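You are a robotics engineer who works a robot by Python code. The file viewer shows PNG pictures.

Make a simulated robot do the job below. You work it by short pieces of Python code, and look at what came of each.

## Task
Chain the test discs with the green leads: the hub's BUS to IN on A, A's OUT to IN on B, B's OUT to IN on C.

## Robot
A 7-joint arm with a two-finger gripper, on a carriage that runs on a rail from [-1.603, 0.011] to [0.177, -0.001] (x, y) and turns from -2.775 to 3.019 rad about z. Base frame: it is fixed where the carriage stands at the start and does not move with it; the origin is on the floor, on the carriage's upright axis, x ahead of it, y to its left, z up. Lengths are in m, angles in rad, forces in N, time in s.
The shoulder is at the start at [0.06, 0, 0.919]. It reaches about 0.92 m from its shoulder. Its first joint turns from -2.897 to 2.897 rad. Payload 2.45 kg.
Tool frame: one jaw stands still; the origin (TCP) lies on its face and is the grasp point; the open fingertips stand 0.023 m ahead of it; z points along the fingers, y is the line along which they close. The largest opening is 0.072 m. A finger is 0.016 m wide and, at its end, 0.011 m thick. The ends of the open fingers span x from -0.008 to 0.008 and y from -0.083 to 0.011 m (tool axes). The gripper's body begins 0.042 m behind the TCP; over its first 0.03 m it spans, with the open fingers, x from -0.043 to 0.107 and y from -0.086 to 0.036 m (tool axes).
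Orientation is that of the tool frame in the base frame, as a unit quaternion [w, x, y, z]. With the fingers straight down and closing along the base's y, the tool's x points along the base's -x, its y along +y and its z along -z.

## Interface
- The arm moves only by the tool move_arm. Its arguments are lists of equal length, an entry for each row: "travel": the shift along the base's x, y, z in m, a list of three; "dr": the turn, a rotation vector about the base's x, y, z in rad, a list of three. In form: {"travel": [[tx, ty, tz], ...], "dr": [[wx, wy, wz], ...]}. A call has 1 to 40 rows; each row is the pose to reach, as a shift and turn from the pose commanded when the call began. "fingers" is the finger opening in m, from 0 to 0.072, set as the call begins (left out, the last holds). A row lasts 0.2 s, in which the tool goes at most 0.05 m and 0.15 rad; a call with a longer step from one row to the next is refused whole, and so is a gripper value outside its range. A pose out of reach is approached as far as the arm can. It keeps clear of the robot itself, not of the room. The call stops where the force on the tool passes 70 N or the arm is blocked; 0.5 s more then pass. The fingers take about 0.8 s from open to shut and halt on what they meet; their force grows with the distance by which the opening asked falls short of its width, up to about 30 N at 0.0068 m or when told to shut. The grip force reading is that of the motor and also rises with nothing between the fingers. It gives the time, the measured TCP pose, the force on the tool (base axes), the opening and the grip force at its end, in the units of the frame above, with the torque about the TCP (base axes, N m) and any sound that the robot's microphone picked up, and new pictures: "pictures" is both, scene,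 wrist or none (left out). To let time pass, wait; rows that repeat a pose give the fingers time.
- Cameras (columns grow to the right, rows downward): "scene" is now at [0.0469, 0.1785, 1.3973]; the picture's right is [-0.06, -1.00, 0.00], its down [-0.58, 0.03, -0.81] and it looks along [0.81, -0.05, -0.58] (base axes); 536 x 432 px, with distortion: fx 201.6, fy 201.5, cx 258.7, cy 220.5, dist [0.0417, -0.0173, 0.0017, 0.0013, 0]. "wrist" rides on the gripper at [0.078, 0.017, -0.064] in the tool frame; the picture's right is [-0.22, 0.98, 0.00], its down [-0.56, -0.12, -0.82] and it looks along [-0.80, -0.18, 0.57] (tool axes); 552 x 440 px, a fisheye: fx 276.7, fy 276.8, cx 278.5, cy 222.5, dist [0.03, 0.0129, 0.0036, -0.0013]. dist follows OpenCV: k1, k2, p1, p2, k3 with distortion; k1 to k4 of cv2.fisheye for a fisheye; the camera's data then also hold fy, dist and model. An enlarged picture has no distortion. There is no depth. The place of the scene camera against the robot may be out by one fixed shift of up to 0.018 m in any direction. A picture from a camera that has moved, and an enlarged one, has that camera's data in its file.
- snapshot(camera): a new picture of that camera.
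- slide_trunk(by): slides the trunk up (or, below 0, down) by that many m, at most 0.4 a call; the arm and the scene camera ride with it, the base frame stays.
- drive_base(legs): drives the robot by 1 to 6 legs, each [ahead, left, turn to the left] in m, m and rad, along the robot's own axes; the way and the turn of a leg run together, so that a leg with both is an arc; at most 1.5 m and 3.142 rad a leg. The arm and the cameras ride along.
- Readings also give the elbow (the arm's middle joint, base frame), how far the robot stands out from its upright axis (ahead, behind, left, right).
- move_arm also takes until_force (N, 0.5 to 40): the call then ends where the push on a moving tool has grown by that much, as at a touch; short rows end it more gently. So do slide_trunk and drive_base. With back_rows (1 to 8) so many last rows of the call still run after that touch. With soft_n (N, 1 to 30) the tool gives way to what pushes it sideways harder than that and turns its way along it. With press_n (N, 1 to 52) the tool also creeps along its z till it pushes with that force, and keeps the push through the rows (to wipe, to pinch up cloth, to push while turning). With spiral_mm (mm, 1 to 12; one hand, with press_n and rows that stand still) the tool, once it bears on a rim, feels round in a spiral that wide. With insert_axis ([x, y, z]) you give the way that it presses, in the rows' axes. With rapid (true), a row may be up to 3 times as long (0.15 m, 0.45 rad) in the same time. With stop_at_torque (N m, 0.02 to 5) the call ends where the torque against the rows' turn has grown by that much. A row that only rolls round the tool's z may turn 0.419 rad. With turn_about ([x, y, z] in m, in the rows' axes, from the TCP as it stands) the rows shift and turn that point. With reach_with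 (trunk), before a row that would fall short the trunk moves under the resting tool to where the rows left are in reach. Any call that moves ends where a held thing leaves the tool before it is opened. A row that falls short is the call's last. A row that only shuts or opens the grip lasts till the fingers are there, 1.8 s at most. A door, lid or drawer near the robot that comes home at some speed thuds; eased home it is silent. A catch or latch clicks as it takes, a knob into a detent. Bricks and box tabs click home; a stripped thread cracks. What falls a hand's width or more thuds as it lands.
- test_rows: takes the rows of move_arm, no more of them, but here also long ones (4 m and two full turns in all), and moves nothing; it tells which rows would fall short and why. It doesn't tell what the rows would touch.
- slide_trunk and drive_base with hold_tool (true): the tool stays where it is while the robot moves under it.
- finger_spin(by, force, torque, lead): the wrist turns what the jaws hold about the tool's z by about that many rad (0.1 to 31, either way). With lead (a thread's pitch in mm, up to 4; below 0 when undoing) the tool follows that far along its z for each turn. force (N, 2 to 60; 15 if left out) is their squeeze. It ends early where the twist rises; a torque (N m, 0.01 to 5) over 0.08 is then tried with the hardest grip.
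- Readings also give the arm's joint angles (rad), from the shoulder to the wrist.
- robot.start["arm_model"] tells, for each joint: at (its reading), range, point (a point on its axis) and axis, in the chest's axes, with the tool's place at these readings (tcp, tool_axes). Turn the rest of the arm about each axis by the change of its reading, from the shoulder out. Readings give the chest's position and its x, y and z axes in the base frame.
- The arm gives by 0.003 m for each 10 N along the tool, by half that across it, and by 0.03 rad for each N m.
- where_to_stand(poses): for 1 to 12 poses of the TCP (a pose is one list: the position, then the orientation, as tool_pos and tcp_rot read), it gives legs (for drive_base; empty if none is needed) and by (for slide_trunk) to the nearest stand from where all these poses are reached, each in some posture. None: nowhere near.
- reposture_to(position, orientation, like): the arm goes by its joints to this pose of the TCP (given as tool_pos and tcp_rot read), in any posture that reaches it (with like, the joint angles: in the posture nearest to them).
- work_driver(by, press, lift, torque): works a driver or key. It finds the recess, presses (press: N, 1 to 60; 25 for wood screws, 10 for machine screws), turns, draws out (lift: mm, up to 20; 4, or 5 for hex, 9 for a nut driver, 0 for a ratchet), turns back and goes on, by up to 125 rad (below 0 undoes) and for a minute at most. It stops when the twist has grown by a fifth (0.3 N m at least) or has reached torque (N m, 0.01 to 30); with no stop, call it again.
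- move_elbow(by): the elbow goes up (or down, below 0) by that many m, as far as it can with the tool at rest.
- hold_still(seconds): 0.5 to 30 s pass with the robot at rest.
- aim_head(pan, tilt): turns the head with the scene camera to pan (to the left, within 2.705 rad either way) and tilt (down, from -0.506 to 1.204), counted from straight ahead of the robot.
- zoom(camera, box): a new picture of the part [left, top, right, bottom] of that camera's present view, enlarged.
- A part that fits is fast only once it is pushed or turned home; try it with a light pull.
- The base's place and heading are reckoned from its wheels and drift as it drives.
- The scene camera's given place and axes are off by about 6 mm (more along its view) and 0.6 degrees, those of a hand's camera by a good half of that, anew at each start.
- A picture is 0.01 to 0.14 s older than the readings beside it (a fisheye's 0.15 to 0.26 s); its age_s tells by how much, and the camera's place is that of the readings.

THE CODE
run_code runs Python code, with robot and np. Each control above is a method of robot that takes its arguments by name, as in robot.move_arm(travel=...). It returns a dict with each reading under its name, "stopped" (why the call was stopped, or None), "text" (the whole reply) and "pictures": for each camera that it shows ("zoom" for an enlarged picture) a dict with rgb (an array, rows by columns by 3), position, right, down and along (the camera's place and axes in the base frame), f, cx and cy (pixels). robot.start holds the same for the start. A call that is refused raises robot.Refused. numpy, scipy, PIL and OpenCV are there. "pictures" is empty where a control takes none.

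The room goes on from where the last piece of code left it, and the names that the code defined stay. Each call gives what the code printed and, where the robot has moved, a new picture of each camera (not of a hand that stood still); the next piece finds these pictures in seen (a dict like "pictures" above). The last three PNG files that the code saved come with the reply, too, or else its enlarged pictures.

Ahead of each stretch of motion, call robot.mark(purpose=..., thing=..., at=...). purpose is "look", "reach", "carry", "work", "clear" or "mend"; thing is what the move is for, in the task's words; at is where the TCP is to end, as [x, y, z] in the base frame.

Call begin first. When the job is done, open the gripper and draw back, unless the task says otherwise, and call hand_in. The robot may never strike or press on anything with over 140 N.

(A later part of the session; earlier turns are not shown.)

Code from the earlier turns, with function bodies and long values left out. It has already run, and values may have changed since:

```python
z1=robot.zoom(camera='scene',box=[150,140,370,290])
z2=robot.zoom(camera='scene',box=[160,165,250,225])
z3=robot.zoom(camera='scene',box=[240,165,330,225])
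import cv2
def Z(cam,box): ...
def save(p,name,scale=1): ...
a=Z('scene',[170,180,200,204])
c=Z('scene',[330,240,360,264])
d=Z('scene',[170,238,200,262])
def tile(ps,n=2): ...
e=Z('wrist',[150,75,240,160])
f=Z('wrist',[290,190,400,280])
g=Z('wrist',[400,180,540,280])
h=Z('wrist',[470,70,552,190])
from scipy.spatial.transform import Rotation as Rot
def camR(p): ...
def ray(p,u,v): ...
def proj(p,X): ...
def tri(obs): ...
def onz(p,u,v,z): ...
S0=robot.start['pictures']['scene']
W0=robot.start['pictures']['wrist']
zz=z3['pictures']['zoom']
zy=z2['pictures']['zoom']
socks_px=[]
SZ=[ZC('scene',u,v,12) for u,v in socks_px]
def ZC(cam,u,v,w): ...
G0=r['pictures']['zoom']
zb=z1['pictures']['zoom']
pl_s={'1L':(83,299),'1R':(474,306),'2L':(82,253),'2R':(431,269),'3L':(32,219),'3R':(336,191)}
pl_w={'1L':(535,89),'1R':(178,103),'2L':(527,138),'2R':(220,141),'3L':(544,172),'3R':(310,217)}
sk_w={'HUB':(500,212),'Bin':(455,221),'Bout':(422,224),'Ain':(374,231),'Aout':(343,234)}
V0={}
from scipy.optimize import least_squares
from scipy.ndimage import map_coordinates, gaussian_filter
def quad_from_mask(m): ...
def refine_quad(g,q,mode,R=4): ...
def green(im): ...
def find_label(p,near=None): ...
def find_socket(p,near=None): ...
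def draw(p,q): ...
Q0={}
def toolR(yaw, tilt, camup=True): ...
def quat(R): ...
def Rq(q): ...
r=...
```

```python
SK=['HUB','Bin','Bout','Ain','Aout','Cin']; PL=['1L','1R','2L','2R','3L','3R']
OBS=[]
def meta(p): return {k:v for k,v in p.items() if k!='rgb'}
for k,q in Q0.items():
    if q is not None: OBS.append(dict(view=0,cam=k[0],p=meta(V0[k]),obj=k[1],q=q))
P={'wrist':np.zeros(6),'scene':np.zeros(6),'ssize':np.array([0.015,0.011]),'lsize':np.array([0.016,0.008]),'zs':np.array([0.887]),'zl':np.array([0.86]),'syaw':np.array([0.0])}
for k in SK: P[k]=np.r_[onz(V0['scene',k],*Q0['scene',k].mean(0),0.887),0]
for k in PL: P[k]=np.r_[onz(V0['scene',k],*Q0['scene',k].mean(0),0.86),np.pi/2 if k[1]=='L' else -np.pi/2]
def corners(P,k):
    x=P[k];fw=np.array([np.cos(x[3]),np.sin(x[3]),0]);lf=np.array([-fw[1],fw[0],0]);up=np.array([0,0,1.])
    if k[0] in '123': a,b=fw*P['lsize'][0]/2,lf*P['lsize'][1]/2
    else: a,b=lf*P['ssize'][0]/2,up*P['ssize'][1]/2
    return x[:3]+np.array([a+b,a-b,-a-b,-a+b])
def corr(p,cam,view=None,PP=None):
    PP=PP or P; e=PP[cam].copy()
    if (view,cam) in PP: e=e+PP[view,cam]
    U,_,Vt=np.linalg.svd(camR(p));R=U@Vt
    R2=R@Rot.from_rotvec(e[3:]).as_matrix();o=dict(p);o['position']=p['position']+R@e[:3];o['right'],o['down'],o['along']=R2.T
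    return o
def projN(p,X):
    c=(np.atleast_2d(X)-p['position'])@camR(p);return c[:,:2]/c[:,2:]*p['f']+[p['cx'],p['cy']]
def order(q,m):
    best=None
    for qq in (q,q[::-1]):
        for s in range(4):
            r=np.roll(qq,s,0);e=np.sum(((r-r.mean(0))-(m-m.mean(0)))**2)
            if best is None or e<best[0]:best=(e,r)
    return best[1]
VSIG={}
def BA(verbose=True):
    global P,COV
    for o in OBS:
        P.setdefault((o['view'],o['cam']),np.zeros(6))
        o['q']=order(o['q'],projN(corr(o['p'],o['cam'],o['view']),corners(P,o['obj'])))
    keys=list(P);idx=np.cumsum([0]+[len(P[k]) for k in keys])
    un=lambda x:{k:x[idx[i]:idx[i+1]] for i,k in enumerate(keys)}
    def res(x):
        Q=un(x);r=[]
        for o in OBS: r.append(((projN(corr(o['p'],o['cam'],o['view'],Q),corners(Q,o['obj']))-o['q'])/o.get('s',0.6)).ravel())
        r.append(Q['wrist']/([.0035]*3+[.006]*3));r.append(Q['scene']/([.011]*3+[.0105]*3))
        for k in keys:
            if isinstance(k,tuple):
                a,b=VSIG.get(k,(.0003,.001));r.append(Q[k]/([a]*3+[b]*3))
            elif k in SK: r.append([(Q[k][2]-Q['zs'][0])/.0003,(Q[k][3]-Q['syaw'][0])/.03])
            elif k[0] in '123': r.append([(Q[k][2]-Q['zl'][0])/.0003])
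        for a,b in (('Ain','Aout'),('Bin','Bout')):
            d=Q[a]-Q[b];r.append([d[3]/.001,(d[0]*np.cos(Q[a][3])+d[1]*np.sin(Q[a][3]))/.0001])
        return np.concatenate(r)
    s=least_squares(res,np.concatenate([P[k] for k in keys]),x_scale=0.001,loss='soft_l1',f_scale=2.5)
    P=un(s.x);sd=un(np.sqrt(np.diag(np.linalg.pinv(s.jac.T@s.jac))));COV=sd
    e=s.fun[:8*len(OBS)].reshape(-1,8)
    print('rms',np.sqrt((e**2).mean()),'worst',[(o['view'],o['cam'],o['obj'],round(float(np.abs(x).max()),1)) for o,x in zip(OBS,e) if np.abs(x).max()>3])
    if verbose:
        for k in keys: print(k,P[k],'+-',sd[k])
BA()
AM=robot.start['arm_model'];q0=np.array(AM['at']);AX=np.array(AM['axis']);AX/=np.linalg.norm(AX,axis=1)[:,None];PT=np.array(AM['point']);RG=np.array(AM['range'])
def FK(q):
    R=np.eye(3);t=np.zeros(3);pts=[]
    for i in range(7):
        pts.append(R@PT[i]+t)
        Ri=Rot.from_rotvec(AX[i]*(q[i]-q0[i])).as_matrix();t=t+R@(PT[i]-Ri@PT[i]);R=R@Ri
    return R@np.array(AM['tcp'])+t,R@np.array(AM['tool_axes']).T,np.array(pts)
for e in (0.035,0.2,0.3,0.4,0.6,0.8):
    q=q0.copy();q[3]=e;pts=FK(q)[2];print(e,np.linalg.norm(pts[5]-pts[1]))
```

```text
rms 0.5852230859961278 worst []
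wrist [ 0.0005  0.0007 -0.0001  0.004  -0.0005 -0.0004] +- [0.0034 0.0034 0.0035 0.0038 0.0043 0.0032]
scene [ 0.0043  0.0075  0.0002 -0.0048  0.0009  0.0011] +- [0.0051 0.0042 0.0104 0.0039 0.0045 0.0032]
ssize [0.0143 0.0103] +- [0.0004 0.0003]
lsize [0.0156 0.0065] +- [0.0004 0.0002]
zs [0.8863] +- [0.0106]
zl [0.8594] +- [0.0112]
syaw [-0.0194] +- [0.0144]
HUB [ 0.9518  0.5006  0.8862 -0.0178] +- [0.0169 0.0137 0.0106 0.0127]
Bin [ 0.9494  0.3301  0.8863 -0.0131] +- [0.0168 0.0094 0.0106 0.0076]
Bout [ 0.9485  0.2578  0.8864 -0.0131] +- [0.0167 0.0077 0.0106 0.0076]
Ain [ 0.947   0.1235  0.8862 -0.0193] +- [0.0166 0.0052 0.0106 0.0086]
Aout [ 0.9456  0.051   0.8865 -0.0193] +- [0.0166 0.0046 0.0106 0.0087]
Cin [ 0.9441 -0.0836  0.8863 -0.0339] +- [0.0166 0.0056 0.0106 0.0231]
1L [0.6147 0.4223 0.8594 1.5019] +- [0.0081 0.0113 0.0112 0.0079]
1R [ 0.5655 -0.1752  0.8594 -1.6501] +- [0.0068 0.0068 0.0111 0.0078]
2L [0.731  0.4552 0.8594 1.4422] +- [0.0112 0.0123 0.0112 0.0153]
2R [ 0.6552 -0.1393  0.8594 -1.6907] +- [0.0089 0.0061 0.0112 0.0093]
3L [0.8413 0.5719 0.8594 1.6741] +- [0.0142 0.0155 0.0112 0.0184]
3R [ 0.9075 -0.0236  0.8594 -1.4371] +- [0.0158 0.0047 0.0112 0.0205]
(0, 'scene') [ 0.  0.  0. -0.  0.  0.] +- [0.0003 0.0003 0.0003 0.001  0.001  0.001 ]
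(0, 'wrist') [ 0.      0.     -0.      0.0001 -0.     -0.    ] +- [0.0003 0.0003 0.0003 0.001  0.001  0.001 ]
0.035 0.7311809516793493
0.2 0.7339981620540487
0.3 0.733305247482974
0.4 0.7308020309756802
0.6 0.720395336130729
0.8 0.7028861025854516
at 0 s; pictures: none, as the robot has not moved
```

```python
for x in (0.90,0.915,0.93):
  for t in (45,55,60,65,70,80):
    r=robot.where_to_stand(poses=[[x,0.492,0.895]+quat(toolR(0,np.radians(t)))]); print(x,t,r['text'].replace('\n',' '))
for t in (0,30,45,55,65):
    r=robot.where_to_stand(poses=[[0.85,0.555,0.865]+quat(toolR(1.674,np.radians(t)))]); print('3L',t,r['text'].replace('\n',' '))
```

```text
0.9 45 legs: None by: None
0.9 55 legs: None by: None
0.9 60 legs: [[0.1742, -0.0012, 0.0], [0.0, 0.0, 0.524]] by: 0.0
0.9 65 legs: [[0.1742, -0.0012, 0.0], [0.0, 0.0, 0.262]] by: 0.0
0.9 70 legs: [[0.1742, -0.0012, 0.0], [0.0, 0.0, 0.262]] by: 0.0
0.9 80 legs: [[0.1742, -0.0012, 0.0]] by: 0.0
0.915 45 legs: None by: None
0.915 55 legs: None by: None
0.915 60 legs: None by: None
0.915 65 legs: None by: None
0.915 70 legs: [[0.1742, -0.0012, 0.0], [0.0, 0.0, 0.524]] by: 0.0
0.915 80 legs: [[0.1742, -0.0012, 0.0], [0.0, 0.0, 0.262]] by: 0.0
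0.93 45 legs: None by: None
0.93 55 legs: None by: None
0.93 60 legs: None by: None
0.93 65 legs: None by: None
0.93 70 legs: None by: None
0.93 80 legs: None by: None
3L 0 legs: None by: None
3L 30 legs: None by: None
3L 45 legs: None by: None
3L 55 legs: None by: None
3L 65 legs: None by: None
at 0 s; pictures: scene, wrist
```

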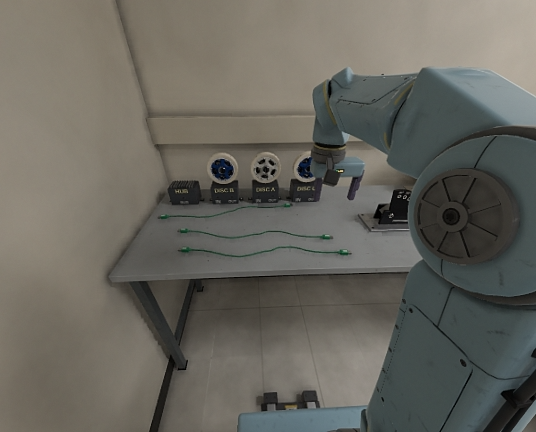

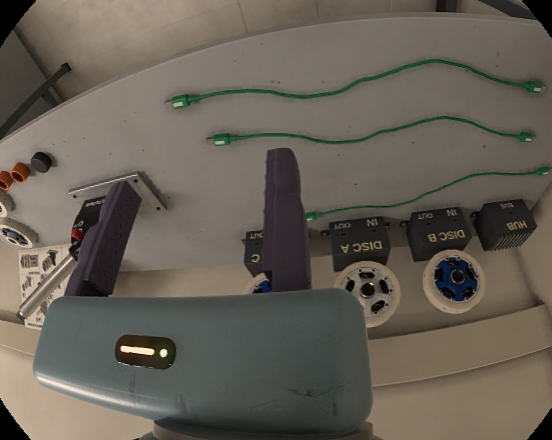

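```python
p0=np.array(robot.start['tool_pos']);R0=Rq(robot.start['tcp_rot'])
def test(poses,p0,R0):
    tr=[(np.array(p)-p0).tolist() for p,R in poses];dr=[Rot.from_matrix(R@R0.T).as_rotvec().tolist() for p,R in poses]
    return robot.test_rows(travel=tr,dr=dr)
for D in (0.68,0.69,0.70,0.71,0.72,0.725,0.73,0.735,0.75):
    R=toolR(0,np.radians(50),False);w=np.array([0.06+D,0,0.9182]);p=w+R[:,2]*0.1816
    print(D,test([(p,R)],p0,R0)['text'].replace('\n',' '))
```

```text
0.68 every row is in reach
0.69 every row is in reach
0.7 every row is in reach
0.71 every row is in reach
0.72 every row is in reach
0.725 every row is in reach
0.73 every row is in reach
0.735 every row is in reach
0.75 would fall short: row 1 (row 1: the arm is stretched; short by 0.024 m and 0.035 rad; no clear posture reaches the last pose from here; with reach_with the robot looks for a place from which the rows are in reach)
at 0 s; pictures: scene, wrist
```

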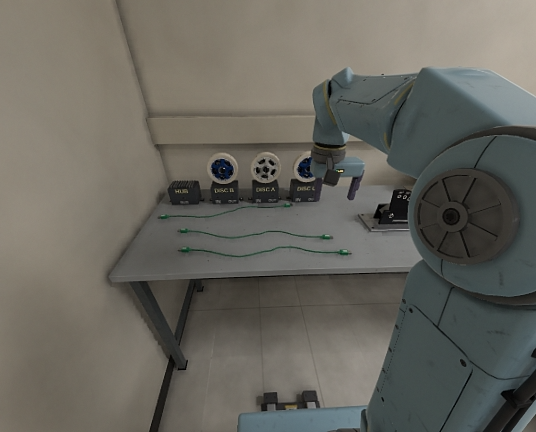

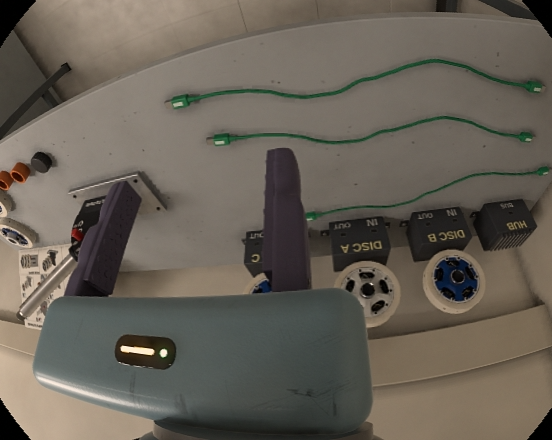

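```python
robot.mark(purpose='reach',thing='green lead nearest the hub',at=[0.578,0.25,1.25])
r=robot.drive_base(legs=[[0.176,-0.0012,0.0],[0,0,0.55]]);print(r['text'])
r=robot.slide_trunk(by=0.09);print(r['text'])
robot.mark(purpose='look',thing='green leads and test discs',at=r['tool_pos'])
r=robot.aim_head(pan=-0.45,tilt=0.72);print(r['text']);LAST=r
```

```text
time_s: 2.9
tool_pos: [0.5799, 0.246, 1.1625]
tcp_rot: [0.0, -0.266, 0.964, -0.001]
ft_force: [-0.6, 0.4, -0.4]
torque: [-0.02, -0.02, 0.0]
opening: 0.072
finger_force: 0.0
joint angles: [0.038, 0.127, 0.058, 1.478, -0.6, 1.862, -0.574]
elbow: [0.3034, 0.0754, 1.3159]
trunk travel left (down, up): [-0.402, 0.188]
robot x, y, heading: [0.1746, 0.0001, 0.539]
stands out: [0.537, 1.761, 1.136, 0.221]
chest position: [0.1748, -0.0008, 0.9199]
chest axes: [[0.8579, 0.5137, 0.0001], [-0.5137, 0.8579, -0.0002], [-0.0002, 0.0001, 1.0]]
head pan, tilt: [-0.058, 0.623]
time_s: 4.6
tool_pos: [0.5802, 0.2448, 1.2517]
tcp_rot: [0.0, -0.266, 0.964, 0.0]
ft_force: [0.0, -0.6, -0.3]
torque: [0.01, 0.0, -0.03]
opening: 0.072
finger_force: 0.0
joint angles: [0.038, 0.127, 0.056, 1.48, -0.599, 1.861, -0.574]
elbow: [0.3026, 0.0751, 1.4057]
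trunk travel left (down, up): [-0.492, 0.098]
robot x, y, heading: [0.1746, 0.0001, 0.539]
stands out: [0.537, 1.761, 1.136, 0.221]
chest position: [0.1736, -0.0001, 1.0084]
chest axes: [[0.8579, 0.5137, 0.0], [-0.5137, 0.8579, 0.0], [0.0, 0.0, 1.0]]
head pan, tilt: [-0.058, 0.623]
time_s: 5.8
tool_pos: [0.5803, 0.2448, 1.2519]
tcp_rot: [0.0, -0.266, 0.964, 0.0]
ft_force: [-1.1, 0.9, 0.3]
torque: [0.02, 0.0, 0.02]
opening: 0.072
finger_force: 0.1
joint angles: [0.038, 0.127, 0.056, 1.48, -0.599, 1.861, -0.574]
elbow: [0.3026, 0.0751, 1.4057]
trunk travel left (down, up): [-0.492, 0.098]
robot x, y, heading: [0.1746, 0.0001, 0.539]
stands out: [0.537, 1.761, 1.136, 0.221]
chest position: [0.1736, -0.0001, 1.0085]
chest axes: [[0.8579, 0.5137, 0.0], [-0.5137, 0.8579, 0.0], [0.0, 0.0, 1.0]]
head pan, tilt: [-0.452, 0.721]
at 6 s; pictures: scene, wrist
```

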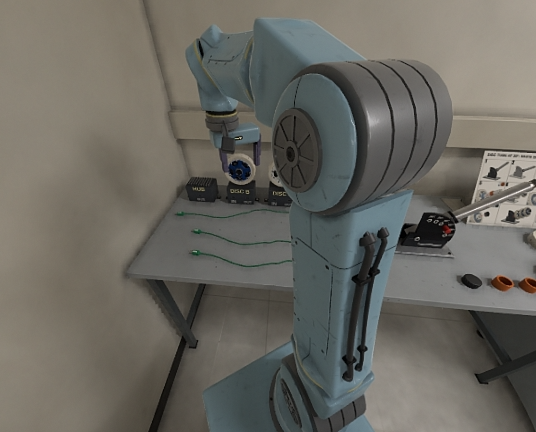

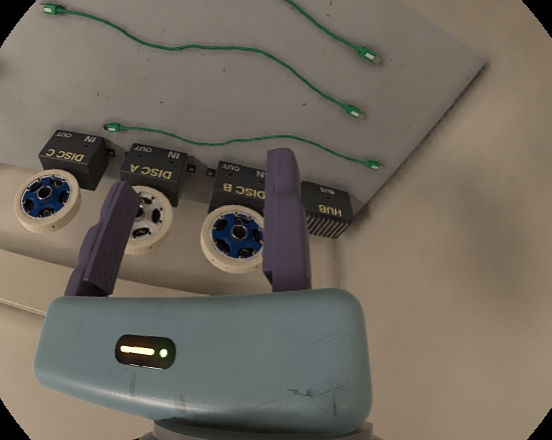

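```python
VSIG[0,'scene']=VSIG[0,'wrist']=(.002,.006)
VIEWS={}
def zoomat(cam,full,X,span):
    pc=corr(full,cam);c=camR(pc).T@(X-pc['position'])
    if c[2]<0.3*np.linalg.norm(c): return None
    u,v=proj(pc,X);W,H=(536,432) if cam=='scene' else (552,440)
    if not(6<u<W-6 and 6<v<H-6): return None
    w=max(36,min(300,span/np.linalg.norm(c)*full['f']))
    return ZC(cam,u,v,w)
def observe(view,cams=('wrist',),objs=None,tol=0.02,show=True):
    ims=[]
    OBS[:]=[o for o in OBS if not(o['view']==view and o['cam'] in cams and (objs is None or o['obj'] in objs))]
    for cam in cams:
        full=robot.snapshot(camera=cam)['pictures'][cam];VIEWS[view,cam]=full
        for k in (objs or ACTIVE):
            p=zoomat(cam,full,P[k][:3],0.06)
            if p is None: continue
            pc=corr(p,cam);m=projN(pc,corners(P,k))
            try:q=(find_label if k[0] in '123' else find_socket)(p,m.mean(0))
            except Exception as ex:q=None
            ok=False
            if q is not None:
                q=order(q,m);dist=np.linalg.norm(P[k][:3]-pc['position'])
                err=np.linalg.norm(ray(pc,*q.mean(0))-ray(pc,*m.mean(0)))*dist
                sh=np.abs((q-q.mean(0))-(m-m.mean(0))).max()/np.ptp(m,axis=0).max()
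                ok=err<tol and sh<0.1
                print(cam,k,'off mm %.1f shape %.3f'%(err*1e3,sh),ok)
                if ok: OBS.append(dict(view=view,cam=cam,p=meta(p),obj=k,q=q))
            VIEWS[view,cam,k]=p
            im=draw(p,q if ok else None);cv2.putText(im,cam+' '+k,(5,25),0,0.9,(255,255,0),2);ims.append(im)
    if show and ims: save(tile(ims,4 if len(ims)>6 else 3 if len(ims)>4 else 2),'obs.png',0.7 if len(ims)>6 else 1)
ACTIVE=SK+PL
observe(1,('wrist','scene'),tol=0.04)
BA()
def camtool(r,p):
    R=Rq(r['tcp_rot']);return R.T@(p['position']-np.array(r['tool_pos'])),R.T@camR(p)
print(camtool(LAST,VIEWS[1,'wrist']),camtool(robot.start,W0))
```

```text
wrist HUB off mm 3.1 shape 0.005 True
wrist Bin off mm 3.3 shape 0.004 True
wrist Bout off mm 3.3 shape 0.002 True
wrist Ain off mm 3.2 shape 0.003 True
wrist Aout off mm 2.9 shape 0.003 True
wrist Cin off mm 2.5 shape 0.007 True
wrist 1L off mm 3.8 shape 0.016 True
wrist 2L off mm 3.5 shape 0.011 True
wrist 2R off mm 2.1 shape 0.010 True
wrist 3L off mm 3.0 shape 0.009 True
wrist 3R off mm 2.9 shape 0.010 True
scene HUB off mm 3.4 shape 0.017 True
scene Bin off mm 3.2 shape 0.017 True
scene Bout off mm 3.2 shape 0.020 True
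scene Ain off mm 3.1 shape 0.018 True
scene Aout off mm 3.1 shape 0.018 True
scene 1L off mm 3.4 shape 0.009 True
scene 2L off mm 3.5 shape 0.009 True
scene 3L off mm 3.4 shape 0.008 True
rms 0.6004884889148788 worst []
wrist [ 0.0018  0.0006 -0.0009  0.0052 -0.0014 -0.0002] +- [0.0029 0.0032 0.0031 0.0017 0.004  0.0029]
scene [ 0.0081  0.004   0.0074 -0.0049 -0.0003  0.0022] +- [0.003  0.0031 0.0038 0.0017 0.0038 0.0033]
ssize [0.014  0.0101] +- [0.0001 0.0001]
lsize [0.0154 0.0063] +- [0.0002 0.0001]
zs [0.893] +- [0.0053]
zl [0.8672] +- [0.0055]
syaw [-0.0143] +- [0.0135]
HUB [ 0.9421  0.4926  0.893  -0.0121] +- [0.0068 0.0045 0.0054 0.0102]
Bin [ 0.9397  0.3253  0.893  -0.0139] +- [0.0067 0.004  0.0053 0.006 ]
Bout [ 0.9388  0.2543  0.893  -0.0138] +- [0.0067 0.004  0.0053 0.0061]
Ain [ 0.937   0.1224  0.893  -0.015 ] +- [0.0067 0.0042 0.0053 0.006 ]
Aout [ 0.9359  0.0514  0.8931 -0.015 ] +- [0.0067 0.0045 0.0053 0.006 ]
Cin [ 0.9341 -0.0806  0.893  -0.016 ] +- [0.0068 0.0052 0.0054 0.0119]
1L [0.6108 0.4155 0.8671 1.4936] +- [0.004  0.0033 0.0055 0.0062]
1R [ 0.562  -0.1701  0.8672 -1.6493] +- [0.0041 0.0052 0.0055 0.0075]
2L [0.7248 0.4478 0.8672 1.4454] +- [0.0049 0.0037 0.0055 0.008 ]
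2R [ 0.6499 -0.135   0.8673 -1.6897] +- [0.0046 0.005  0.0055 0.0083]
3L [0.833  0.5624 0.8672 1.6768] +- [0.0059 0.0046 0.0055 0.0098]
3R [ 0.8973 -0.0216  0.8671 -1.4518] +- [0.0064 0.0048 0.0055 0.0098]
(0, 'scene') [-0.0013  0.0011  0.0002 -0.0004  0.0003 -0.0005] +- [0.0008 0.001  0.0006 0.0012 0.0012 0.0011]
(0, 'wrist') [-0.0002  0.0004  0.0005 -0.0011  0.0005  0.0004] +- [0.0017 0.0013 0.0012 0.0012 0.0013 0.0012]
(1, 'wrist') [ 0.     -0.     -0.      0.0002 -0.0001 -0.    ] +- [0.0003 0.0003 0.0003 0.001  0.001  0.001 ]
(1, 'scene') [ 0. -0.  0. -0. -0.  0.] +- [0.0003 0.0003 0.0003 0.001  0.001  0.001 ]
(array([ 0.0773,  0.018 , -0.0648]), array([[-0.2162, -0.5584, -0.8009],
       [ 0.9764, -0.1227, -0.1779],
       [ 0.0011, -0.8205,  0.5717]])) (array([ 0.0795,  0.0163, -0.0643]), array([[-0.2175, -0.558 , -0.8007],
       [ 0.976 , -0.1234, -0.1792],
       [ 0.0011, -0.8206,  0.5715]]))
at 6 s; pictures: none, as the robot has not moved
```

```python
def ortho(pc,O,ex,ey,xr,yr,res=0.00008,grid=True):
    xs=np.arange(xr[0],xr[1],res);ys=np.arange(yr[1],yr[0],-res)
    X=O+xs[None,:,None]*ex+ys[:,None,None]*ey
    uv=projN(pc,X.reshape(-1,3)).reshape(len(ys),len(xs),2).astype(np.float32)
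    im=cv2.remap(pc['rgb'],uv[...,0],uv[...,1],cv2.INTER_CUBIC)
    if grid:
        st=grid if isinstance(grid,float) else 0.005
        for x in np.arange(np.ceil(xr[0]/st)*st,xr[1],st):
            u=int(round((x-xr[0])/res));im[::4,min(u,len(xs)-1)]=(255,255,0);cv2.putText(im,'%d'%round(x*1e3),(u+2,12),0,0.4,(255,255,0))
        for y in np.arange(np.ceil(yr[0]/st)*st,yr[1],st):
            v=int(round((yr[1]-y)/res));im[min(v,len(ys)-1),::4]=(255,255,0);cv2.putText(im,'%d'%round(y*1e3),(2,v-2),0,0.4,(255,255,0))
    return im
def axes(yaw): return np.array([np.cos(yaw),np.sin(yaw),0]),np.array([-np.sin(yaw),np.cos(yaw),0]),np.array([0,0,1.])
ims=[]
for k,pc in (('1L',corr(VIEWS[1,'wrist','1L'],'wrist',1)),('1R',corr(V0['wrist','1R'],'wrist',0)),('2R',corr(V0['wrist','2R'],'wrist',0))):
    fw,lf,up=axes(P[k][3]);ims.append(ortho(pc,P[k][:3],fw,lf,(-.035,.03),(-.018,.018)))
    sg=np.sign(lf@(pc['position']-P[k][:3]))
    ims.append(ortho(pc,P[k][:3]+sg*lf*0.008,fw,up,(-.035,.03),(-.022,.014)))
save(tile(ims,2),'t1.png')
W1=corr(VIEWS[1,'wrist'],'wrist',1)
print('table left edge',onz(W1,486,62,0.853),onz(W1,420,147,0.853),onz(W1,356,216,0.853))
S0c=corr(S0,'scene',0)
print('front edge',onz(S0c,110,278,0.853),onz(S0c,405,266,0.853),'clamp plate',onz(S0c,358,214,0.857),onz(S0c,371,229,0.857))
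```

```text
table left edge [0.5108 0.6334 0.853 ] [0.7467 0.6391 0.853 ] [1.0282 0.6302 0.853 ]
front edge [0.5024 0.6252 0.853 ] [ 0.4955 -0.3509  0.853 ] clamp plate [ 0.806  -0.3336  0.857 ] [ 0.6936 -0.3363  0.857 ]
at 6 s; pictures: t1.png
```

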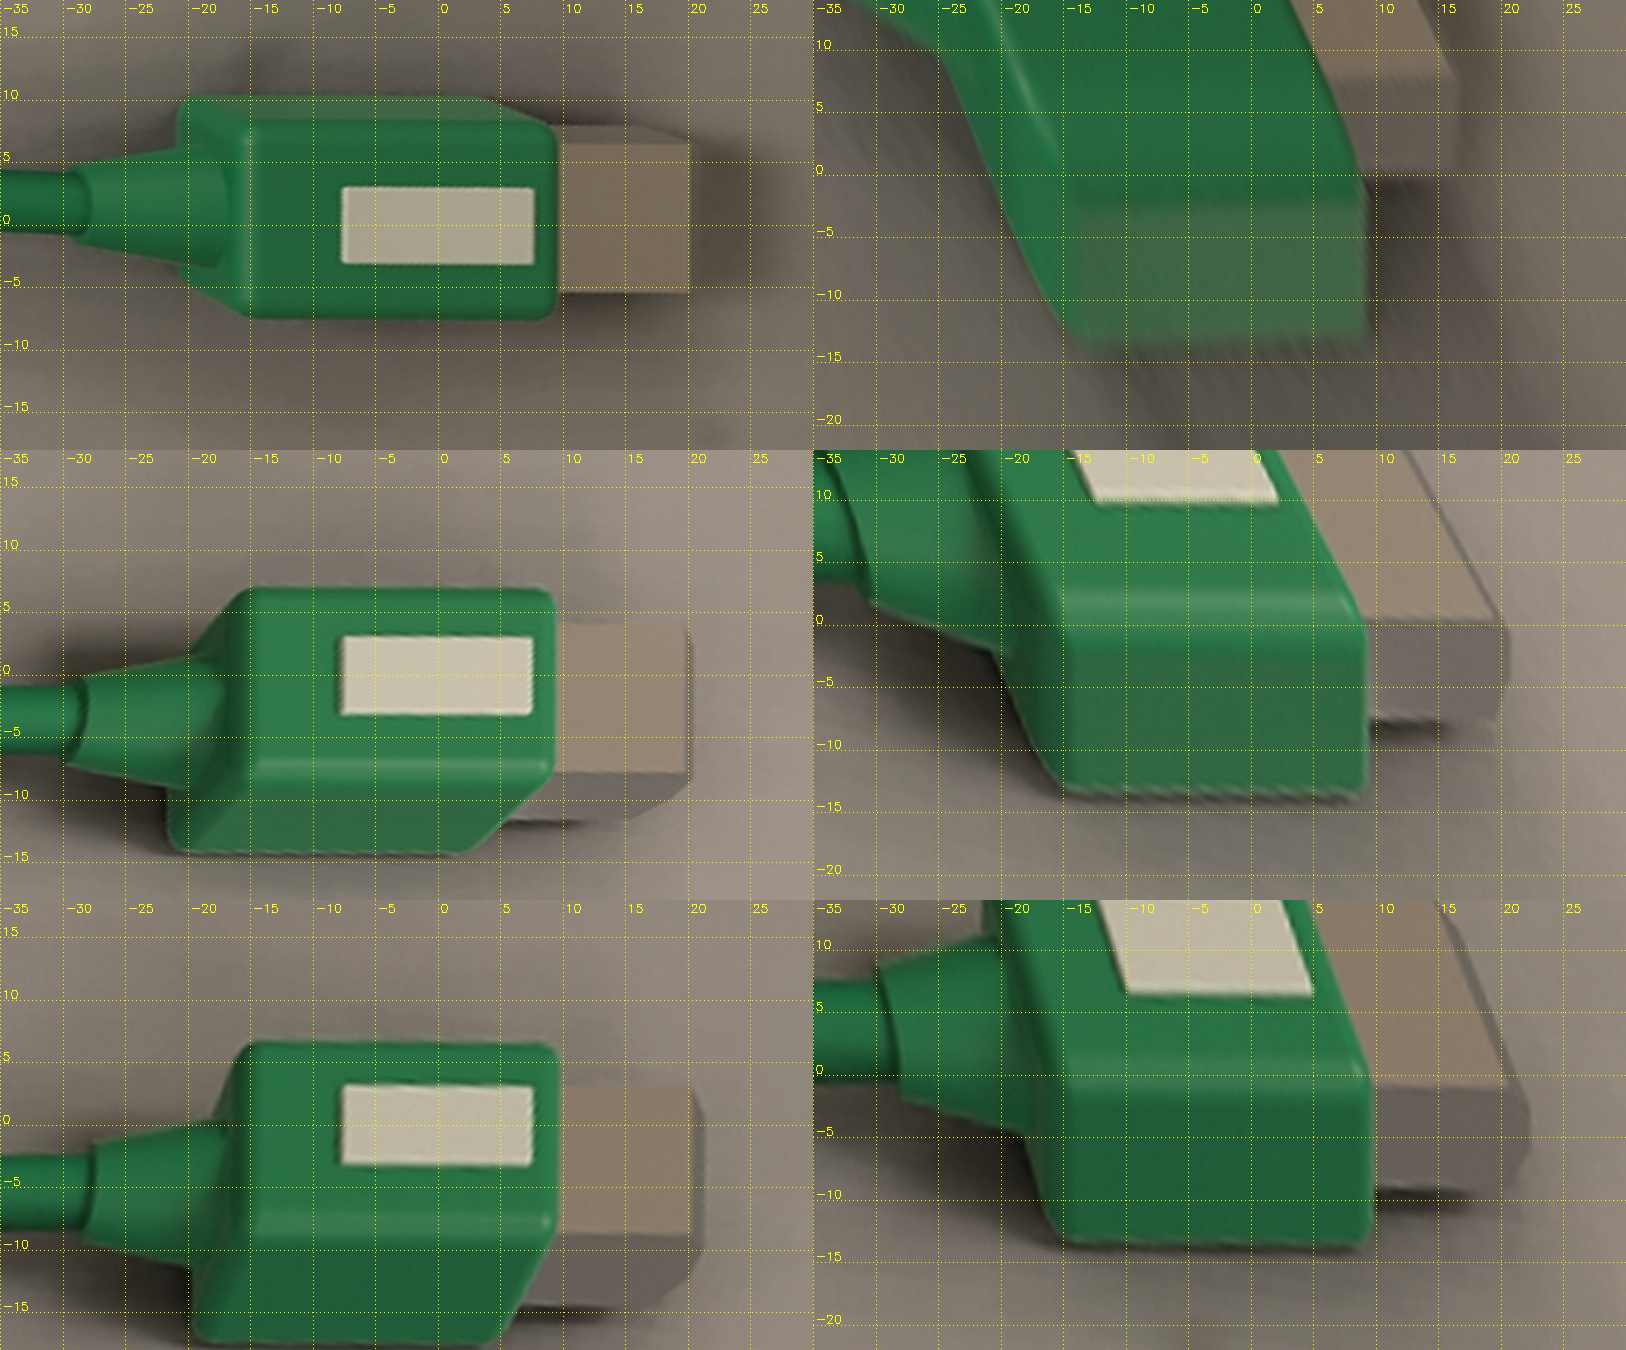

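```python
TILT=np.radians(55)
CH=np.array([0.1744,-0.0003,1.0088]);HEAD=0.539;RC=Rot.from_rotvec([0,0,HEAD]).as_matrix()
def FKb(q,ch=None):
    ch=CH if ch is None else ch
    p,R,pts=FK(q);return ch+RC@p,RC@R,ch+pts@RC.T
def swivel(q):
    pts=FK(q)[2];n=pts[5]-pts[1];n/=np.linalg.norm(n);e=pts[3]-pts[1];u=np.array([0,0,1.])-n*n[2];u/=np.linalg.norm(u);l=np.cross(u,n)
    return np.arctan2(e@l,e@u)
def IK(p,R,sw,qi):
    def f(q):
        a,B,_=FKb(q);return np.r_[(a-p)*3,Rot.from_matrix(B@R.T).as_rotvec(),0.3*(swivel(q)-sw)]
    s=least_squares(f,qi,method='lm');return s.x,np.linalg.norm(s.fun)
def wrap(a): return (a+np.pi)%(2*np.pi)-np.pi
def IKall(p,R,sw):
    out=[];w=RC.T@(p-R[:,2]*0.1816-CH)
    for s5 in (1.5,-1.5):
        for s6 in (.8,-.8):
            q,e=IK(p,R,sw,np.array([-np.arctan2(w[1],w[0]-.06),0.9,0,1.3,s5,s6,s5]));q=wrap(q)
            if e<1e-4 and not any(np.abs(q-o).max()<1e-2 for o in out): out.append(q)
    return out
def margin(q): return np.minimum(q-RG[:,0],RG[:,1]-q).min()
def grasp_pose(c,yaw,gap=0.0):
    fw,lf,up=axes(yaw);return c-0.0129*fw-(0.008+gap)*lf+0.01425*up,toolR(yaw,TILT)
def plugc(k):
    fw,lf,up=axes(P[k][3]);return P[k][:3]-0.0033*fw-0.0072*up
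KP={}
for k in PL: KP[k]=grasp_pose(plugc(k),P[k][3] if k!='3L' else 1.55)
for k in SK: KP[k]=grasp_pose(P[k][:3]-0.013*axes(P[k][3])[0],P[k][3])
np.set_printoptions(precision=2,linewidth=200)
for k,(p,R) in KP.items():
    for sw in (-0.5,0,0.5):
        print(k,sw,' | '.join('%s m%.2f'%(q,margin(q)) for q in sorted(IKall(p,R,sw),key=lambda q:q[5])))
np.set_printoptions(precision=4)
```

```text
1L -0.5 [ 0.51  0.89  0.66  2.08 -0.96 -0.45 -3.04] m-0.04 | [ 0.51  0.89  0.66  2.08  1.95  0.45 -0.12] m0.48
1L 0 [ 0.01  0.76 -0.    2.08 -0.93 -0.95 -2.55] m0.45 | [ 0.01  0.76 -0.    2.08  1.7   0.95  0.09] m0.48
1L 0.5 [-0.48  0.89 -0.66  2.08 -0.69 -1.48 -2.16] m0.48 | [-0.48  0.89 -0.66  2.08  1.6   1.48  0.13] m0.48
1R -0.5 [ 1.21  0.83  0.7   2.4   2.05 -1.75 -2.68] m0.17 | [ 1.21  0.83  0.7   2.4  -2.17  1.75 -0.62] m0.16
1R 0 [ 0.64  0.68 -0.    2.4   1.89 -1.12 -2.91] m0.09 | [ 0.64  0.68 -0.    2.4  -1.86  1.12 -0.38] m0.16
1R 0.5 [ 0.07  0.83 -0.7   2.4   1.84 -0.54 -3.13] m-0.13 | [ 0.07  0.83 -0.7   2.4  -1.57  0.54 -0.27] m0.17
2L -0.5 [ 0.45  1.    0.61  1.68 -1.66 -0.4  -2.31] m0.69 | [0.45 1.   0.6  1.68 1.28 0.4  0.63] m0.89
2L 0 [ 0.06  0.9  -0.    1.68 -1.22 -0.87 -2.21] m0.80 | [ 0.06  0.9  -0.    1.68  1.47  0.87  0.48] m0.89
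2L 0.5 [-0.33  1.   -0.61  1.68 -0.84 -1.35 -1.94] m0.89 | [-0.33  1.   -0.61  1.68  1.54  1.35  0.45] m0.89
2R -0.5 [ 1.04  0.88  0.67  2.1   2.22 -1.78 -2.83] m0.17 | [ 1.04  0.88  0.67  2.1  -2.03  1.78 -0.8 ] m0.47
2R 0 [ 0.54  0.76 -0.    2.1   2.21 -1.2   3.13] m-0.13 | [ 0.54  0.76 -0.    2.1  -1.6   1.2  -0.67] m0.47
2R 0.5 [ 0.04  0.88 -0.67  2.1   2.45 -0.71  2.68] m0.33 | [ 0.04  0.88 -0.67  2.1  -1.05  0.71 -0.83] m0.47
3L -0.5 [ 0.15  1.35  0.51  0.68 -2.38 -0.88 -1.24] m0.48 | [0.15 1.35 0.51 0.68 0.3  0.88 1.44] m0.64
3L 0 [-0.    1.31 -0.    0.68 -1.75 -1.04 -1.37] m0.65 | [-0.    1.31 -0.    0.68  0.83  1.04  1.22] m0.64
3L 0.5 [-0.15  1.35 -0.51  0.68 -1.19 -1.25 -1.34] m0.64 | [-0.15  1.35 -0.51  0.68  1.25  1.25  1.1 ] m0.64
3R -0.5 [ 0.63  1.17  0.55  1.16  2.25 -1.83  2.86] m0.14 | [ 0.63  1.17  0.55  1.16 -2.05  1.83 -1.44] m0.81
3R 0 [ 0.37  1.11 -0.    1.16  2.51 -1.46  2.61] m0.35 | [ 0.37  1.11 -0.    1.16 -1.47  1.46 -1.37] m0.95
3R 0.5 [ 0.11  1.17 -0.55  1.16  2.92 -1.19  2.28] m-0.06 | [ 0.11  1.17 -0.55  1.16 -0.87  1.19 -1.51] m0.89
HUB -0.5 [ 0.    1.28  0.52  0.75  1.8  -0.98  1.78] m0.71 | [ 0.    1.28  0.52  0.75 -1.86  0.98 -1.88] m0.71
HUB 0 [-0.16  1.24 -0.    0.75  2.24 -0.75  1.65] m0.62 | [-0.16  1.24 -0.    0.75 -1.29  0.75 -1.88] m0.71
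HUB 0.5 [-0.33  1.28 -0.53  0.75  2.88 -0.59  1.34] m-0.02 | [-0.33  1.28 -0.52  0.75 -0.56  0.59 -2.11] m0.71
Bin -0.5 [ 0.37  1.04  0.59  1.39  1.38 -0.88  2.16] m0.84 | [ 0.37  1.04  0.59  1.39 -2.22  0.88 -1.44] m0.64
Bin 0 [ 0.05  0.96 -0.    1.39  1.46 -0.49  2.25] m0.75 | [ 0.05  0.96 -0.    1.39 -1.93  0.49 -1.13] m0.94
Bin 0.5 [-0.28  1.04 -0.59  1.39  1.48 -0.08  2.39] m0.61 | [-0.28  1.04 -0.59  1.39 -1.71  0.08 -0.79] m1.02
Bout -0.5 [ 0.52  0.99  0.61  1.54  1.23 -0.83  2.24] m0.77 | [ 0.52  0.99  0.61  1.54 -2.34  0.83 -1.34] m0.52
Bout 0 [ 0.15  0.9  -0.    1.54  1.12 -0.45  2.52] m0.49 | [ 0.15  0.9  -0.    1.54 -2.25  0.45 -0.85] m0.62
Bout 0.5 [-0.21  0.99 -0.61  1.54  0.06 -0.17 -2.49] m0.51 | [-0.21  0.99 -0.61  1.54  3.11  0.17  0.57] m-0.25
Ain -0.5 [ 0.79  0.94  0.64  1.7   0.96 -0.71  2.31] m0.69 | [ 0.79  0.94  0.64  1.7  -2.55  0.71 -1.2 ] m0.31
Ain 0 [ 0.38  0.83 -0.    1.7   0.52 -0.42  2.97] m0.04 | [ 0.38  0.83 -0.    1.7  -2.84  0.42 -0.39] m0.02
Ain 0.5 [-0.03  0.94 -0.64  1.7  -0.32 -0.43 -2.12] m0.87 | [-0.03  0.94 -0.64  1.7   2.6   0.43  0.8 ] m0.26
Aout -0.5 [ 0.93  0.93  0.64  1.73  0.81 -0.62  2.32] m0.68 | [ 0.93  0.93  0.64  1.73 -2.65  0.62 -1.14] m0.21
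Aout 0 [ 0.51  0.82 -0.    1.73  0.21 -0.42 -3.1 ] m-0.10 | [ 0.51  0.82 -0.    1.73  3.13  0.42 -0.17] m-0.27
Aout 0.5 [ 0.09  0.93 -0.64  1.73 -0.43 -0.55 -2.05] m0.84 | [ 0.09  0.93 -0.64  1.73  2.43  0.55  0.81] m0.43
Cin -0.5 [ 1.16  0.94  0.64  1.69  0.51 -0.41  2.35] m0.66 | [ 1.16  0.94  0.64  1.69 -2.84  0.41 -1.  ] m0.02
Cin 0 [ 0.75  0.83 -0.    1.69 -0.36 -0.42 -2.71] m0.29 | [ 0.75  0.83 -0.    1.69  2.57  0.42  0.22] m0.30
Cin 0.5 [ 0.35  0.94 -0.64  1.69 -0.61 -0.72 -1.93] m0.88 | [ 0.35  0.94 -0.64  1.69  2.15  0.72  0.84] m0.71
at 6 s; pictures: none, as the robot has not moved
```

```python
def IKm(p,R,sw):
    c=[q for q in IKall(p,R,sw) if q[4]<0.3 and q[6]<0.5 and margin(q)>0]
    return max(c,key=margin) if c else None
def jpath(qa,qb,n=10):
    for s in np.linspace(0,1,n+1):
        q=np.array(qa)+(np.array(qb)-qa)*s;p,R,pts=FKb(q)
        fw=R@np.array([np.cos(TILT),0,np.sin(TILT)]);
        print('%.1f'%s,'tcp',p.round(3),'yaw %.0f pitch %.0f roll %.0f'%(np.degrees(np.arctan2(fw[1],fw[0])),np.degrees(np.arcsin(fw[2])),np.degrees(np.arcsin(-R[2,1]))),'wrist',pts[5].round(3),'elbow',pts[3].round(2))
pg,Rg=grasp_pose(plugc('3L'),1.55,0.005)
pre=pg+np.array([-0.02,-0.03,0.075])
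qb=IKm(pre,Rg,0.0);print(qb,pre)
print(FKb(np.array(LAST['joint angles']))[0],LAST['tool_pos'])
jpath(LAST['joint angles'],qb)
```

```text
[ 0.0255  1.0913 -0.0004  0.9366 -1.7287 -1.0439 -1.4191] [0.8261 0.5159 0.9493]
[0.5794 0.2469 1.2516] [0.5803, 0.2448, 1.2519]
0.0 tcp [0.579 0.247 1.252] yaw -149 pitch -55 roll 0 wrist [0.579 0.247 1.433] elbow [0.3  0.08 1.41]
0.1 tcp [0.663 0.246 1.235] yaw -110 pitch -58 roll 15 wrist [0.614 0.264 1.409] elbow [0.34 0.09 1.4 ]
0.2 tcp [0.741 0.255 1.228] yaw -75 pitch -50 roll 31 wrist [0.648 0.281 1.381] elbow [0.37 0.11 1.38]
0.3 tcp [0.809 0.277 1.224] yaw -53 pitch -35 roll 46 wrist [0.679 0.296 1.35 ] elbow [0.4  0.13 1.36]
0.4 tcp [0.862 0.312 1.219] yaw -36 pitch -19 roll 56 wrist [0.708 0.311 1.315] elbow [0.43 0.14 1.34]
0.5 tcp [0.898 0.357 1.206] yaw -19 pitch -5 roll 55 wrist [0.735 0.324 1.278] elbow [0.46 0.16 1.32]
0.6 tcp [0.915 0.407 1.18 ] yaw -1 pitch 6 roll 44 wrist [0.759 0.336 1.237] elbow [0.48 0.17 1.29]
0.7 tcp [0.914 0.455 1.14 ] yaw 21 pitch 13 roll 30 wrist [0.78  0.346 1.194] elbow [0.5  0.19 1.26]
0.8 tcp [0.897 0.493 1.086] yaw 44 pitch 13 roll 17 wrist [0.797 0.355 1.149] elbow [0.52 0.2  1.23]
0.9 tcp [0.865 0.515 1.02 ] yaw 67 pitch 8 roll 6 wrist [0.812 0.362 1.102] elbow [0.54 0.21 1.2 ]
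1.0 tcp [0.826 0.516 0.949] yaw 89 pitch 0 roll -0 wrist [0.823 0.367 1.053] elbow [0.55 0.22 1.16]
at 6 s; pictures: none, as the robot has not moved
```

```python
READ={0:robot.start,1:LAST}
robot.mark(purpose='reach',thing='left plug of the first green lead',at=pg.tolist())
r=robot.reposture_to(position=pre.tolist(),orientation=quat(Rg),like=qb.tolist());print(r['text']);LAST=r
CMD=(pre.copy(),Rg.copy());READ[2]=r;CMDS={2:CMD}
observe(2,('wrist','scene'),tol=0.03)
print(camtool(r,VIEWS[2,'wrist']))
```

```text
time_s: 11.5
tool_pos: [0.8256, 0.5161, 0.9498]
tcp_rot: [-0.323, 0.633, 0.621, 0.331]
ft_force: [-0.7, 0.1, -0.3]
torque: [0.01, 0.03, 0.0]
opening: 0.072
finger_force: 0.0
joint angles: [0.021, 1.091, -0.009, 0.939, -1.716, -1.042, -1.428]
elbow: [0.5532, 0.218, 1.1646]
trunk travel left (down, up): [-0.492, 0.098]
robot x, y, heading: [0.1746, 0.0001, 0.539]
stands out: [0.854, 1.761, 1.136, 0.221]
chest position: [0.1736, -0.0, 1.0085]
chest axes: [[0.8579, 0.5137, 0.0], [-0.5137, 0.8579, 0.0], [0.0, 0.0, 1.0]]
head pan, tilt: [-0.452, 0.721]
wrist HUB off mm 11.9 shape 0.042 True
wrist 2L off mm 30.1 shape 0.348 False
scene Ain off mm 0.0 shape 0.017 True
scene Aout off mm 0.1 shape 0.019 True
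scene Cin off mm 0.1 shape 0.012 True
scene 1L off mm 0.0 shape 0.005 True
scene 1R off mm 0.1 shape 0.010 True
scene 2L off mm 0.0 shape 0.008 True
scene 2R off mm 0.2 shape 0.017 True
scene 3R off mm 0.2 shape 0.014 True
(array([ 0.0778,  0.0178, -0.0637]), array([[-0.2178, -0.5601, -0.7992],
       [ 0.976 , -0.1273, -0.1767],
       [-0.0028, -0.8185,  0.5743]]))
at 12 s; pictures: scene, wrist, obs.png
```

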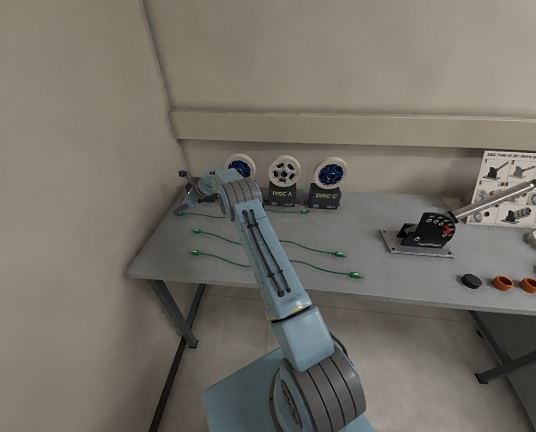

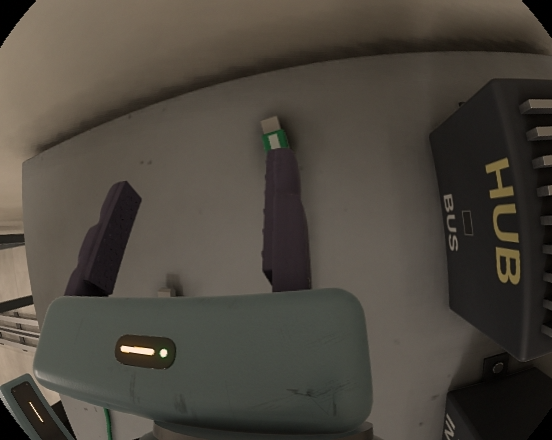

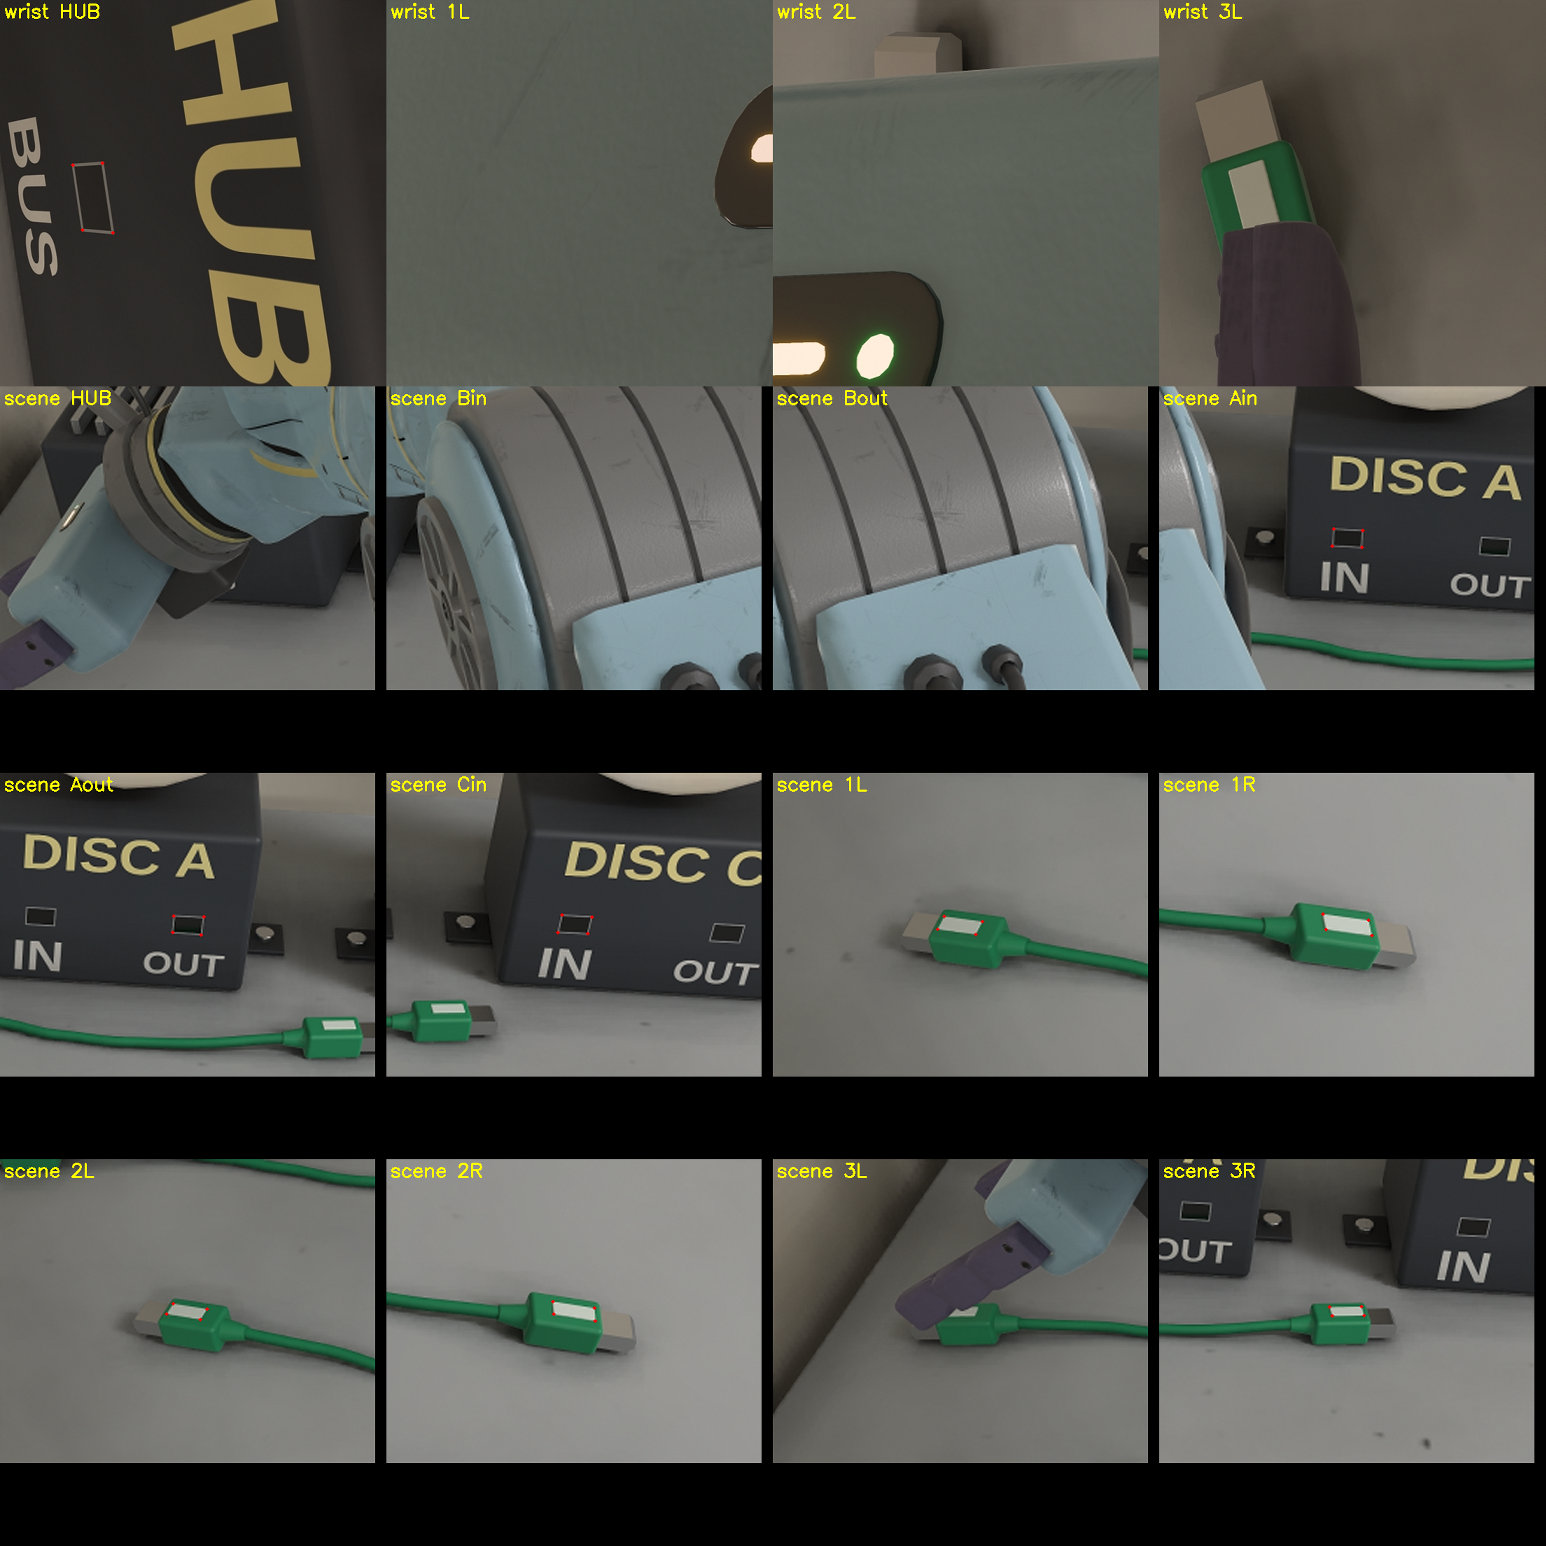

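```python
for o in OBS:
    if o['cam']=='scene' and o['view']==2:
        o['view']=1;b=VIEWS[1,'scene']
        for k in('position','right','down','along'):o['p'][k]=b[k]
print(VIEWS[1,'scene']['position'],VIEWS[2,'scene']['position'],VIEWS[1,'scene']['along'],VIEWS[2,'scene']['along'])
VIEWS[0,'wrist']=W0
cts=[camtool(READ[v],VIEWS[v,'wrist']) for v in (0,1,2)]
MP=np.array([0.078,0.017,-0.064]);MR=Rot.from_matrix([c[1] for c in cts]).mean().as_matrix()
RAW={}
def wpose(view):
    f=VIEWS[view,'wrist'];RAW.setdefault(view,(f['position'].copy(),camR(f)))
    pc,Rc=RAW[view];r=READ[view];Rt=Rq(r['tcp_rot'])
    R=Rot.from_matrix([Rc,Rt@MR]).mean().as_matrix()
    return 0.5*(pc+np.array(r['tool_pos'])+R@MR.T@MP),R
def setpose(p,pos,R): p['position']=pos;p['right'],p['down'],p['along']=R.T
def fixview(view):
    pos,R=wpose(view)
    for o in OBS:
        if o['view']==view and o['cam']=='wrist': setpose(o['p'],pos,R)
    for k,p in VIEWS.items():
        if k[0]==view and k[1]=='wrist': setpose(p,pos,R)
    if view: VSIG[view,'wrist']=(.0006,.0015)
for v in (0,1,2): fixview(v)
VSIG[1,'scene']=(.001,.002)
p=VIEWS[2,'wrist','3L'];g=cv2.cvtColor(p['rgb'],cv2.COLOR_RGB2GRAY)
c0=np.array([[(1228-1159)/.7,170/.7],[(1262-1159)/.7,159/.7]],np.float32)
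c1=cv2.cornerSubPix(g,c0.copy(),(7,7),(-1,-1),(3,40,0.001));print(c0,c1)
im=draw(p,c1)
FZ=[Z('wrist',[240,135,330,225]),Z('wrist',[230,190,340,300]),Z('wrist',[50,170,180,300])]
def toolcam(p):
    o=dict(p);setpose(o,MP,MR);return corr(o,'wrist')
def wire(pc,segs,im=None,col=(255,255,0)):
    im=pc['rgb'].copy() if im is None else im
    for a,b in segs:
        u=(projN(pc,np.array([a,b]))*16).round().astype(int);cv2.line(im,tuple(map(int,u[0])),tuple(map(int,u[1])),col,1,cv2.LINE_AA,4)
    return im
def boxsegs(lo,hi,T=lambda x:x):
    import itertools
    V=[np.array(v) for v in itertools.product(*zip(lo,hi))]
    return [(T(a),T(b)) for i,a in enumerate(V) for b in V[i+1:] if (a!=b).sum()==1]
fs=boxsegs((-.008,0,-.042),(.008,.011,.023))+boxsegs((-.008,-.083,-.042),(.008,-.072,.023))
save(tile([im]+[wire(toolcam(z),fs) for z in FZ]),'t1.png',1.4)
```

```text
[0.1295 0.1355 1.4769] [0.1295 0.1355 1.4769] [ 0.748   0.0661 -0.6604] [ 0.748   0.066  -0.6604]
[[ 98.5714 242.8571]
 [147.1429 227.1429]] [[ 98.0485 243.9052]
 [147.2791 227.5048]]
at 12 s; pictures: t1.png
```

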